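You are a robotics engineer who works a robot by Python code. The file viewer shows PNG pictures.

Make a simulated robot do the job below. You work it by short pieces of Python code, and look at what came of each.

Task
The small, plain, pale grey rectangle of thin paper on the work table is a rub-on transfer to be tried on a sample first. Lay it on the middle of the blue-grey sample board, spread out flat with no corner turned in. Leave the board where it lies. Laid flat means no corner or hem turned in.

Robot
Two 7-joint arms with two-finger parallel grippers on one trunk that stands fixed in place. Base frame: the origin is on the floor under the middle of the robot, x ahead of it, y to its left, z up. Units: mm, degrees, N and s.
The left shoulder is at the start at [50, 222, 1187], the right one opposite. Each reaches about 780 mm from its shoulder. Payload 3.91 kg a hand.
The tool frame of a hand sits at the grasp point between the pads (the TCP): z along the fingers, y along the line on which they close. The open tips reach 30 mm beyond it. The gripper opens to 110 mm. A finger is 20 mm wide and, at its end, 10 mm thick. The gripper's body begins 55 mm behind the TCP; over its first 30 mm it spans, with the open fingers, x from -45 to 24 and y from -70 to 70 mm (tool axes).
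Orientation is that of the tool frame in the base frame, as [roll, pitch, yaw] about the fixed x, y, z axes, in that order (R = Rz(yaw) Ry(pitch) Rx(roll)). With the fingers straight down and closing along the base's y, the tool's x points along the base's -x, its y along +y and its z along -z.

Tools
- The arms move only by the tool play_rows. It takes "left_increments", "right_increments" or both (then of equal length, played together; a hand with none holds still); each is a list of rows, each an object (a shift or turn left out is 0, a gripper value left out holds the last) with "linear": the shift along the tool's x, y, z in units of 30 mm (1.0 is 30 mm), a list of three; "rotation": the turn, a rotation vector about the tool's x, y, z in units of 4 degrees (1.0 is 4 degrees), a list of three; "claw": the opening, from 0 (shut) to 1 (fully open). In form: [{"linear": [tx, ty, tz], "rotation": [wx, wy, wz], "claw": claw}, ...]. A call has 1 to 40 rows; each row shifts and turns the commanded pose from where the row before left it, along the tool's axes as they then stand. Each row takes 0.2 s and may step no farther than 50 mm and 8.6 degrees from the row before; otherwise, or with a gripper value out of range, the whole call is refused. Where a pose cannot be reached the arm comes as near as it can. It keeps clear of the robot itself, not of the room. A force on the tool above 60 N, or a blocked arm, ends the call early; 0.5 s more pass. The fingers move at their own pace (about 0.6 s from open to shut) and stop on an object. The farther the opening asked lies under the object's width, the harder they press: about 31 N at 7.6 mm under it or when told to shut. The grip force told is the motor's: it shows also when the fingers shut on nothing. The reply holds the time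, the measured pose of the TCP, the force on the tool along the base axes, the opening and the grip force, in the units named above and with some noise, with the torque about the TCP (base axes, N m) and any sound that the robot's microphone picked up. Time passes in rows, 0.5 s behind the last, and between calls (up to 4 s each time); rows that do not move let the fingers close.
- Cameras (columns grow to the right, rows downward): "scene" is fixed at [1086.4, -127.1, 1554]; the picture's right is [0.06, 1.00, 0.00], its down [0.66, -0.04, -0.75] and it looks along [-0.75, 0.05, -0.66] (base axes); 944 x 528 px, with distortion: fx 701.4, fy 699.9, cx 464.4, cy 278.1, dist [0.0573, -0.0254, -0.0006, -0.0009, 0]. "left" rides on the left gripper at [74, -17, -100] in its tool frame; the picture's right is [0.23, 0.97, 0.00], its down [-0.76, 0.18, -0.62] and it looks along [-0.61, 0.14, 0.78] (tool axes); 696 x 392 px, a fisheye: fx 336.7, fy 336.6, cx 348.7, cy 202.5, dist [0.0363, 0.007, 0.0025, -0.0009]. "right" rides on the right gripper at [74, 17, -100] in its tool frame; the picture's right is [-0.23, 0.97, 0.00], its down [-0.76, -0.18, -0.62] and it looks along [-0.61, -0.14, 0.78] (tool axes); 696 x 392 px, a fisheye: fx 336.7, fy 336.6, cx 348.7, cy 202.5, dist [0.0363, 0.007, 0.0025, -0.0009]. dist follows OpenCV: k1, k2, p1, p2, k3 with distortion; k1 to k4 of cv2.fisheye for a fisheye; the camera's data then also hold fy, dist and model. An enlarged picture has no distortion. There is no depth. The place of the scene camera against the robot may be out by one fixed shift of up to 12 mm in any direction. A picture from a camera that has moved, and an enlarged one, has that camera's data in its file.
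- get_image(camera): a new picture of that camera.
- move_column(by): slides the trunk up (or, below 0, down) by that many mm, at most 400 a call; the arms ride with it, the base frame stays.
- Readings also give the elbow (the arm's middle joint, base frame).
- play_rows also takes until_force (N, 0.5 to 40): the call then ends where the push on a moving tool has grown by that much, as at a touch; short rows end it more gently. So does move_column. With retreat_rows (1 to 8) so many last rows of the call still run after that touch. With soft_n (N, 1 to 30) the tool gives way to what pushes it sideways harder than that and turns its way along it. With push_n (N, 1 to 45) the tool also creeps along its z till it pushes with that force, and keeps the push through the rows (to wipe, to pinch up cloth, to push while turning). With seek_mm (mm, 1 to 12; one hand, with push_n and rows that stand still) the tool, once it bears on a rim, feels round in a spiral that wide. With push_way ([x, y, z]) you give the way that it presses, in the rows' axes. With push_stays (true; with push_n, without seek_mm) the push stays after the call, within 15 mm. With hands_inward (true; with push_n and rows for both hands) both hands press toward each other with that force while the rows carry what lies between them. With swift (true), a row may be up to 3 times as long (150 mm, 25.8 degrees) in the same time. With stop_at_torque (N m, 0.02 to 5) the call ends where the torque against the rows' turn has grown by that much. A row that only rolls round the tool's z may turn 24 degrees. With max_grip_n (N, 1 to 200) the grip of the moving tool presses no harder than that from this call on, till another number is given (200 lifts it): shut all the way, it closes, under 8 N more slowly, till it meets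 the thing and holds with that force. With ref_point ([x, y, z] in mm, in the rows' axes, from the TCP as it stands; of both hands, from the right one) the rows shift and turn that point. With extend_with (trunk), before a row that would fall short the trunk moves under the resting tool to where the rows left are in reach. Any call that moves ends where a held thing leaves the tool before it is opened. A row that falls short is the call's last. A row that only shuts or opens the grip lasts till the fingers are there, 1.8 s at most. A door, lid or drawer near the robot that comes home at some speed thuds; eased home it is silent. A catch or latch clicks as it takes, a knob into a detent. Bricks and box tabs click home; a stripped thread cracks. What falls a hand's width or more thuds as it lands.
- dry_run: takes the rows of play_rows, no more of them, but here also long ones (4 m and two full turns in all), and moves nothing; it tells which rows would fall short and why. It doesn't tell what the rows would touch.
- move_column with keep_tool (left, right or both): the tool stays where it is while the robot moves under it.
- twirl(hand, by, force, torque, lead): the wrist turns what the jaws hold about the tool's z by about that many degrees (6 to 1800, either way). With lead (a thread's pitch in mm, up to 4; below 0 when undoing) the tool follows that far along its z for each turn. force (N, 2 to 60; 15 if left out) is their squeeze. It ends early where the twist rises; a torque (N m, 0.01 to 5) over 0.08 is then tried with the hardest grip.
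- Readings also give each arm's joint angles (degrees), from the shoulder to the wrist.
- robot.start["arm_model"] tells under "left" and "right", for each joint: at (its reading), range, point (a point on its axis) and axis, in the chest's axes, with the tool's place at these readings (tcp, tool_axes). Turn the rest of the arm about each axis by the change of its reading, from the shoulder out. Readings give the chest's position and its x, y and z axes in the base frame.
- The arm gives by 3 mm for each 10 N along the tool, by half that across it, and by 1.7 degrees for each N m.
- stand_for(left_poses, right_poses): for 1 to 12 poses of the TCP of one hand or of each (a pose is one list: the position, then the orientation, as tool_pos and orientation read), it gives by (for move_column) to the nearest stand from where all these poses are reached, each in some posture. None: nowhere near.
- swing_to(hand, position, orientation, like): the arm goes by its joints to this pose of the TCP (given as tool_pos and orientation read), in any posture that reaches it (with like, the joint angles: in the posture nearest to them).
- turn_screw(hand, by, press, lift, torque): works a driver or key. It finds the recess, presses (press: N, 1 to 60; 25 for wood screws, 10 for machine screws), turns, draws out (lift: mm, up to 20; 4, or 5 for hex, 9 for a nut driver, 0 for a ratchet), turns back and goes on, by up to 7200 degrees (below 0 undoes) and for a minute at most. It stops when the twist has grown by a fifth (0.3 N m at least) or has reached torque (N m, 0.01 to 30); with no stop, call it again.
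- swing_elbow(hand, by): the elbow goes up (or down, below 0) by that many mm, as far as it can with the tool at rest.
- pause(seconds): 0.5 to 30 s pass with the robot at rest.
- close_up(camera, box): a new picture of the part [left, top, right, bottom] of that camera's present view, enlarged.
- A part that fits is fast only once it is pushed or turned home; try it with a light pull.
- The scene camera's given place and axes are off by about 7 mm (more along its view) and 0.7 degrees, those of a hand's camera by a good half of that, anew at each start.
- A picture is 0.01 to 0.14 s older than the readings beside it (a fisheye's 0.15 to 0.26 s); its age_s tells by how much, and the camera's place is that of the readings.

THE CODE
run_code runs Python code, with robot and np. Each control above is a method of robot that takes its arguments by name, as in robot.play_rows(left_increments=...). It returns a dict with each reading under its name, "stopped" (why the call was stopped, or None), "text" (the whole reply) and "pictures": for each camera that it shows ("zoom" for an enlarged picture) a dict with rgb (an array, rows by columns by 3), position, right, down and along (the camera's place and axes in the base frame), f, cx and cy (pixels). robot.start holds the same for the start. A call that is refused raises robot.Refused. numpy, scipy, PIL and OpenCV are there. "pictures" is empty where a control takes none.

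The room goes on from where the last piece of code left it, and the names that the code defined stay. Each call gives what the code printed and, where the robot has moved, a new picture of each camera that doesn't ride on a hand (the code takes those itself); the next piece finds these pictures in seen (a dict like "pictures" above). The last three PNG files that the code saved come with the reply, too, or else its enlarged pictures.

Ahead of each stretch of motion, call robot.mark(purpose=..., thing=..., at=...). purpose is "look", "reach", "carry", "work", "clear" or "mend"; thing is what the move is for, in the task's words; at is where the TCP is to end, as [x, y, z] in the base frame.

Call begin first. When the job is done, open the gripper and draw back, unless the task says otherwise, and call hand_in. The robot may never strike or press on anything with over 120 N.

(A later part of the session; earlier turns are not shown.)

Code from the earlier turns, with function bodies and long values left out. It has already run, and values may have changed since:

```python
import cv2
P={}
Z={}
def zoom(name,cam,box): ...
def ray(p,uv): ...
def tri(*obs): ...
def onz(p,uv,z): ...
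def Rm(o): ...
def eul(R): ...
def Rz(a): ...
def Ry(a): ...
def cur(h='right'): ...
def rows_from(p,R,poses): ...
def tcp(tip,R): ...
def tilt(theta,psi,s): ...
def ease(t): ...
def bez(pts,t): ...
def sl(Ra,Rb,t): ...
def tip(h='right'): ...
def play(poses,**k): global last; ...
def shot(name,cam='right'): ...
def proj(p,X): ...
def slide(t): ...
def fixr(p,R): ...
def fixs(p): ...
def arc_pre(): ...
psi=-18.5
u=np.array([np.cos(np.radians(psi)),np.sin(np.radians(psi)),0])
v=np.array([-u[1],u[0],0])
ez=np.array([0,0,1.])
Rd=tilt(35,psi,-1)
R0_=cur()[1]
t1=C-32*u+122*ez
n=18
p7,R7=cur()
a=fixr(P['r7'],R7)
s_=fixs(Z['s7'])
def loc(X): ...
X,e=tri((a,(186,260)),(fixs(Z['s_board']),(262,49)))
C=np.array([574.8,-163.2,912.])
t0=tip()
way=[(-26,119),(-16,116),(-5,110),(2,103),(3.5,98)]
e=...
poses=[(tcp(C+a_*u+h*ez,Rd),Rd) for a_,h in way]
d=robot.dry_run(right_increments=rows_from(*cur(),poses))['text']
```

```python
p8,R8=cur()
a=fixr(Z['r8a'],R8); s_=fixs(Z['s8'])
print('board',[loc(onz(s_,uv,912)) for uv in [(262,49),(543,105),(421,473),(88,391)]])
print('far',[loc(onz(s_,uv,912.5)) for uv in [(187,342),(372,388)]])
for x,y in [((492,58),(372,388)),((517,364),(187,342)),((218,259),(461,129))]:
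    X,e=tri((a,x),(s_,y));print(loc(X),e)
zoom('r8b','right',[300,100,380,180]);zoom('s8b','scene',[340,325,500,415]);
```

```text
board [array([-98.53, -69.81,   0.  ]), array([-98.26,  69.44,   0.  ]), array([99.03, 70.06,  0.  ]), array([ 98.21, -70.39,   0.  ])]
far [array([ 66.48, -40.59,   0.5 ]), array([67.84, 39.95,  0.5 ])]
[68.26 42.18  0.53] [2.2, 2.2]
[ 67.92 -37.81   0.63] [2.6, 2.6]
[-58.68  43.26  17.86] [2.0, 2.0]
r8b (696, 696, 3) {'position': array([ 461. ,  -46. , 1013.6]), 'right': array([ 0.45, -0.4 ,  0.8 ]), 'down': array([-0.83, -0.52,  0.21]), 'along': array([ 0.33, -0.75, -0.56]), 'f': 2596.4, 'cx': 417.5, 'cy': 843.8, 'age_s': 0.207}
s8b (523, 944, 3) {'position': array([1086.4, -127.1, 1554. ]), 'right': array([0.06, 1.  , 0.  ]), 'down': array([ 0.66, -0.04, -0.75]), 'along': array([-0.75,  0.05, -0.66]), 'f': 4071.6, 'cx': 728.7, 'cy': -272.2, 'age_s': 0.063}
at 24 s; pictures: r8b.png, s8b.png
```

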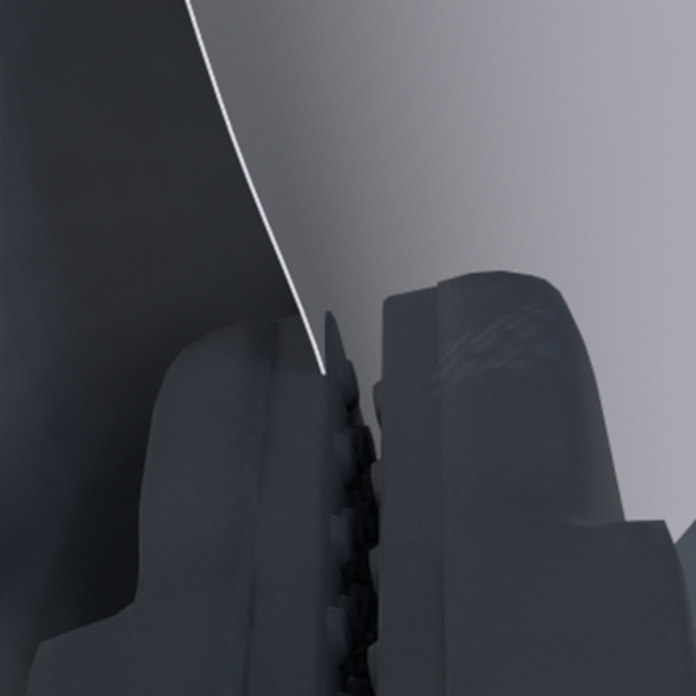

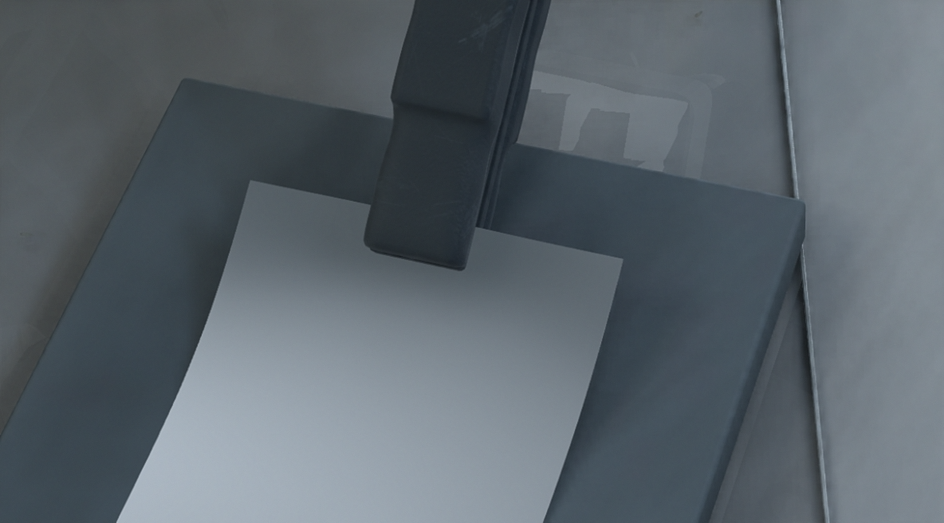

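```python
t0=tip()
poses=[(tcp(t0+2.5*ez,Rd),Rd,7),(tcp(t0+5*ez+1*u,Rd),Rd,16),(tcp(t0+5.5*ez+1*u,Rd),Rd,16)]
for b,th,h in [(1,37,5.3),(4,40,4.8),(9,43,4.2),(15,46,3.8),(22,48,4),(29,50,5.5),(34,50,8)]:
    R=tilt(th,psi,-1); poses.append((tcp(t0+h*ez-b*u,R),R,16))
for p,R,w in poses: print(loc(p+R@[0,-w/2,30]),loc(p+R@[0,-w/2-10,30]),loc(p+R@[0,w/2,30]))
d=robot.dry_run(right_increments=rows_from(*cur(),poses))['text'];print(d)
if 'every row' in d:
    robot.mark(purpose='clear',thing='rub-on transfer',at=poses[-1][0].tolist())
    play(poses); print(loc(tip()))
    shot('r9');zoom('s9','scene',[270,320,630,520]);zoom('r9a','right',[240,0,480,240]);
```

```text
[-50.68   1.63  12.07] [-56.41   1.63   3.88] [-46.66   1.63  17.8 ]
[-52.26   1.63  10.88] [-57.99   1.63   2.69] [-43.08   1.63  23.99]
[-52.26   1.63  11.38] [-57.99   1.63   3.19] [-43.08   1.63  24.49]
[-54.48   1.63  11.35] [-60.5    1.63   3.36] [-44.85   1.63  24.12]
[-57.81   1.63  11.11] [-64.24   1.63   3.45] [-47.53   1.63  23.36]
[-63.12   1.63  10.78] [-69.94   1.63   3.47] [-52.21   1.63  22.49]
[-69.42   1.63  10.68] [-76.62   1.63   3.73] [-57.91   1.63  21.79]
[-76.61   1.63  11.08] [-84.05   1.63   4.39] [-64.72   1.63  21.79]
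[-83.8    1.63  12.79] [-91.46   1.63   6.37] [-71.54   1.63  23.08]
[-88.8    1.63  15.29] [-96.46   1.63   8.87] [-76.54   1.63  25.58]
every row is in reach
clock: 26.2
right_tool_pos: [476.0, -129.3, 955.2]
right_orientation: [139.8, -0.2, 71.6]
right_contact_force: [-1.0, -0.3, -0.2]
right_wrist_torque: [0.02, 0.03, -0.02]
right_grip_width: 16.6
right_finger_force: 0.1
right_joint angles: [99.0, 28.9, -117.7, 115.2, -132.5, 79.5, 25.9]
right_elbow: [319.8, -348.9, 1222.5]
right joints allow a turn about the tool's z of: [180.0, -210.0]
trunk travel left (down, up): [-429.0, 53.0]
chest position: [0.5, 0.8, 1186.2]
chest axes: [[1.0, 0.0, 0.0], [0.0, 1.0, 0.0], [0.0, 0.0, 1.0]]
stopped None tip [ 494.4  -135.34  932.29]
[-85.09   0.91  20.29]
s9 (523, 944, 3) {'position': array([1086.4, -127.1, 1554. ]), 'right': array([0.06, 1.  , 0.  ]), 'down': array([ 0.66, -0.04, -0.75]), 'along': array([-0.75,  0.05, -0.66]), 'f': 1841.8, 'cx': 509.0, 'cy': -109.8, 'age_s': 0.11}
r9a (696, 696, 3) {'position': array([ 452.7,  -44.9, 1044.7]), 'right': array([ 0.63, -0.45,  0.63]), 'down': array([-0.75, -0.55,  0.36]), 'along': array([ 0.18, -0.7 , -0.69]), 'f': 832.6, 'cx': 312.3, 'cy': 595.1, 'age_s': 0.22}
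at 26 s; pictures: scene, r9.png, s9.png, r9a.png
```

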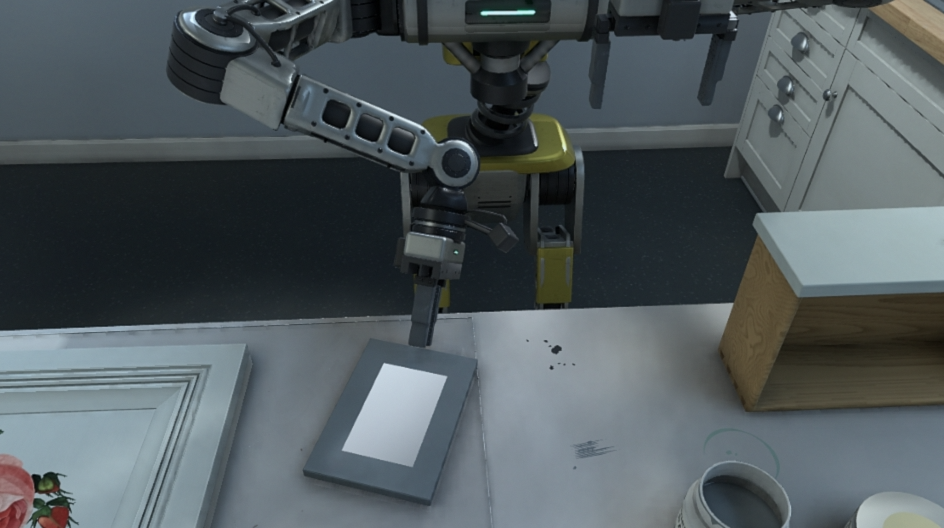

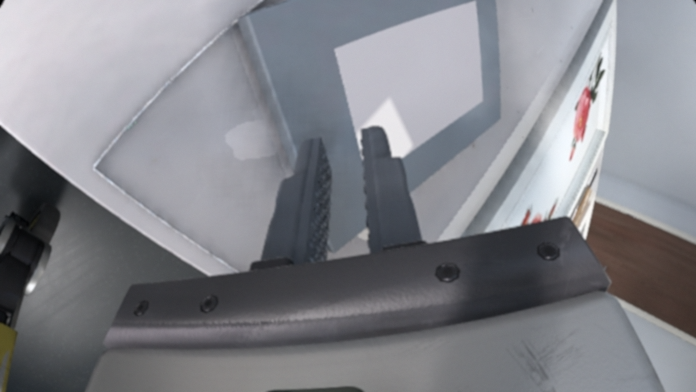

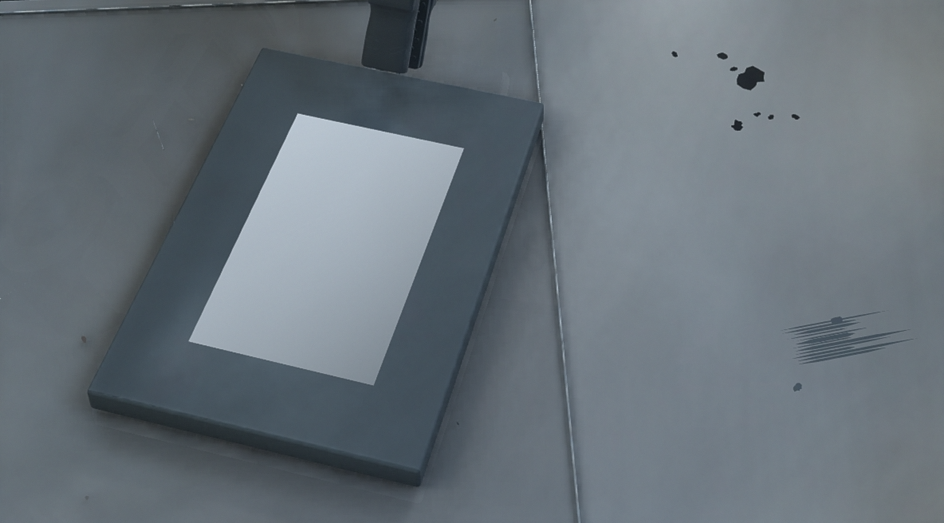

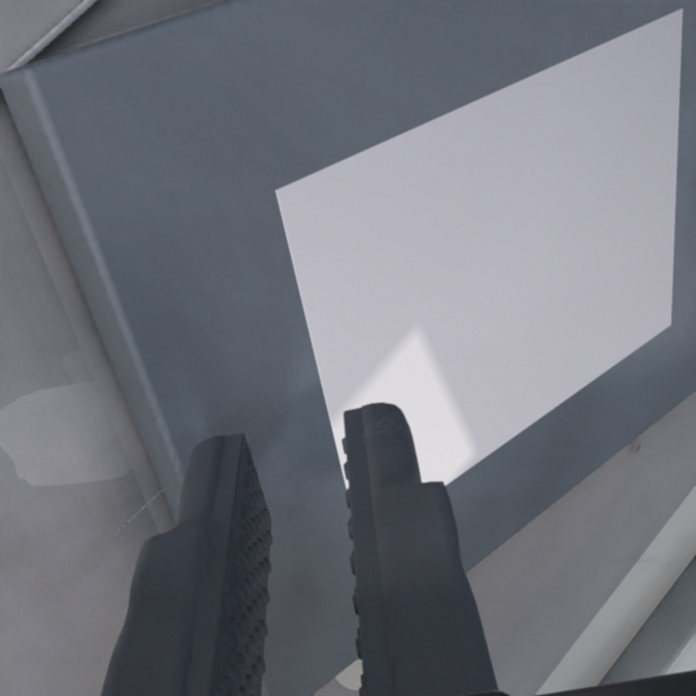

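```python
t0=tip();R0_=cur()[1]; t1=t0-60*u+140*ez; Re=tilt(60,psi,-1)
n=8
poses=[]
for i in range(1,n+1):
    s=ease(i/n);R=sl(R0_,Re,s); poses.append((tcp(t0+(t1-t0)*s,R),R,16+94*float(np.clip((i-2)/5,0,1))))
d=robot.dry_run(right_increments=rows_from(*cur(),poses))['text'];print(d)
if 'every row' in d:
    robot.mark(purpose='clear',thing='rub-on transfer',at=poses[-1][0].tolist())
    play(poses)
s_=fixs(zoom('s10','scene',[270,320,630,520]))
g=cv2.cvtColor(s_['rgb'],cv2.COLOR_RGB2GRAY)
m=np.zeros_like(g);cv2.fillPoly(m,[np.array([(268,60),(530,112),(414,462),(100,386)])],1)
th=(int(g[250,330])+int(g[420,300]))/2-8
c=max(cv2.findContours(((g>th)&(m>0)).astype(np.uint8),cv2.RETR_EXTERNAL,cv2.CHAIN_APPROX_NONE)[0],key=cv2.contourArea)
W=np.array([loc(onz(s_,q[0],912.5))[:2] for q in c],np.float32)
print('rect',cv2.minAreaRect(W),'area',cv2.contourArea(W),130*80)
```

```text
every row is in reach
clock: 28.3
right_tool_pos: [425.5, -112.2, 1098.5]
right_orientation: [149.9, 0.0, 71.8]
right_contact_force: [-0.4, 0.4, 1.7]
right_wrist_torque: [0.0, 0.01, 0.03]
right_grip_width: 110.2
right_finger_force: 0.2
right_joint angles: [115.5, 32.6, -101.1, 120.5, -99.2, 89.3, 14.9]
right_elbow: [287.1, -365.0, 1297.3]
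right joints allow a turn about the tool's z of: [160.0, -180.0]
trunk travel left (down, up): [-429.0, 53.0]
chest position: [-0.5, 0.3, 1187.2]
chest axes: [[1.0, 0.0, 0.0], [0.0, 1.0, 0.0001], [0.0, -0.0001, 1.0]]
stopped None tip [ 439.79 -116.9  1072.55]
s10 (523, 944, 3) {'position': array([1086.4, -127.1, 1554. ]), 'right': array([0.06, 1.  , 0.  ]), 'down': array([ 0.66, -0.04, -0.75]), 'along': array([-0.75,  0.05, -0.66]), 'f': 1841.8, 'cx': 509.0, 'cy': -109.8, 'age_s': 0.073}
rect ((1.2994232177734375, 0.24563980102539062), (80.58455657958984, 129.96176147460938), 89.57484436035156) area 10344.41509495627 10400
at 28 s; pictures: scene, s10.png
```

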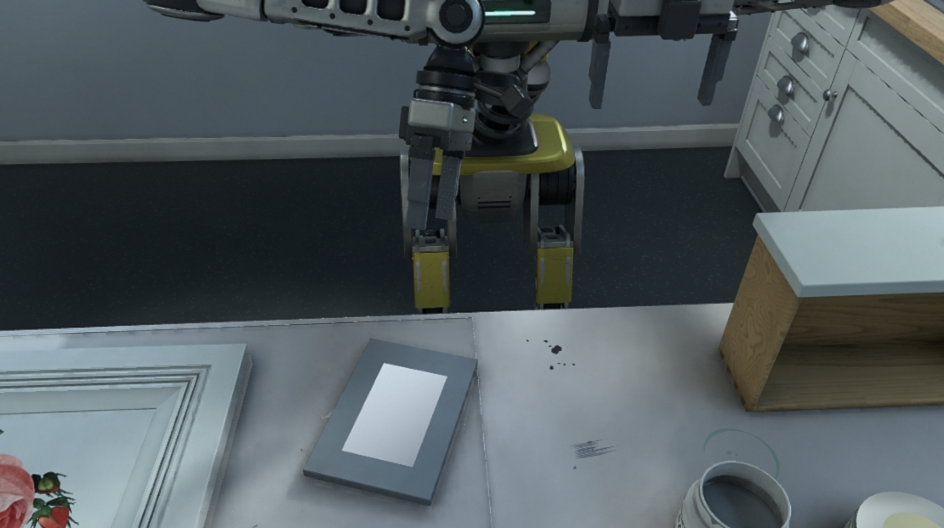

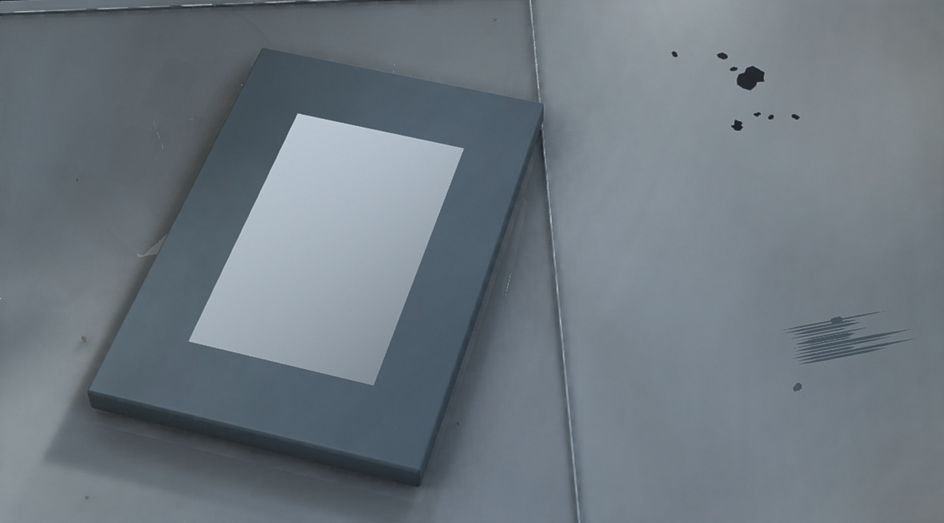

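```python
def G(n): return cv2.GaussianBlur(cv2.cvtColor(Z[n]['rgb'],cv2.COLOR_RGB2GRAY).astype(np.float32),(0,0),1)
for n in ['s8','s9','s10']:
    out=[]
    for x,y in [(262,49),(421,478),(90,398),(722,56)]:
        A=cv2.resize(G('s_board')[y-15:y+15,x-15:x+15],None,fx=4,fy=4,interpolation=cv2.INTER_CUBIC);B_=cv2.resize(G(n)[y-21:y+21,x-21:x+21],None,fx=4,fy=4,interpolation=cv2.INTER_CUBIC)
        dd=np.array(cv2.minMaxLoc(cv2.matchTemplate(B_,A,cv2.TM_CCOEFF_NORMED))[3])/4-6
        out.append((onz(s_,(x+dd[0],y+dd[1]),912)-onz(s_,(x,y),912))[:2])
    print(n,out)
```

```text
s8 [array([0.01, 0.12]), array([-0.11,  0.  ]), array([0.03, 0.4 ]), array([0., 0.])]
s9 [array([-0.66,  0.1 ]), array([-0.64,  0.11]), array([-0.55,  0.44]), array([0., 0.])]
s10 [array([-0.5 , -0.02]), array([-0.53,  0.21]), array([-0.46,  0.05]), array([0., 0.])]
at 28 s; pictures: none, as the robot has not moved
```

Request:
hand_in()

```text
Handed in.
```

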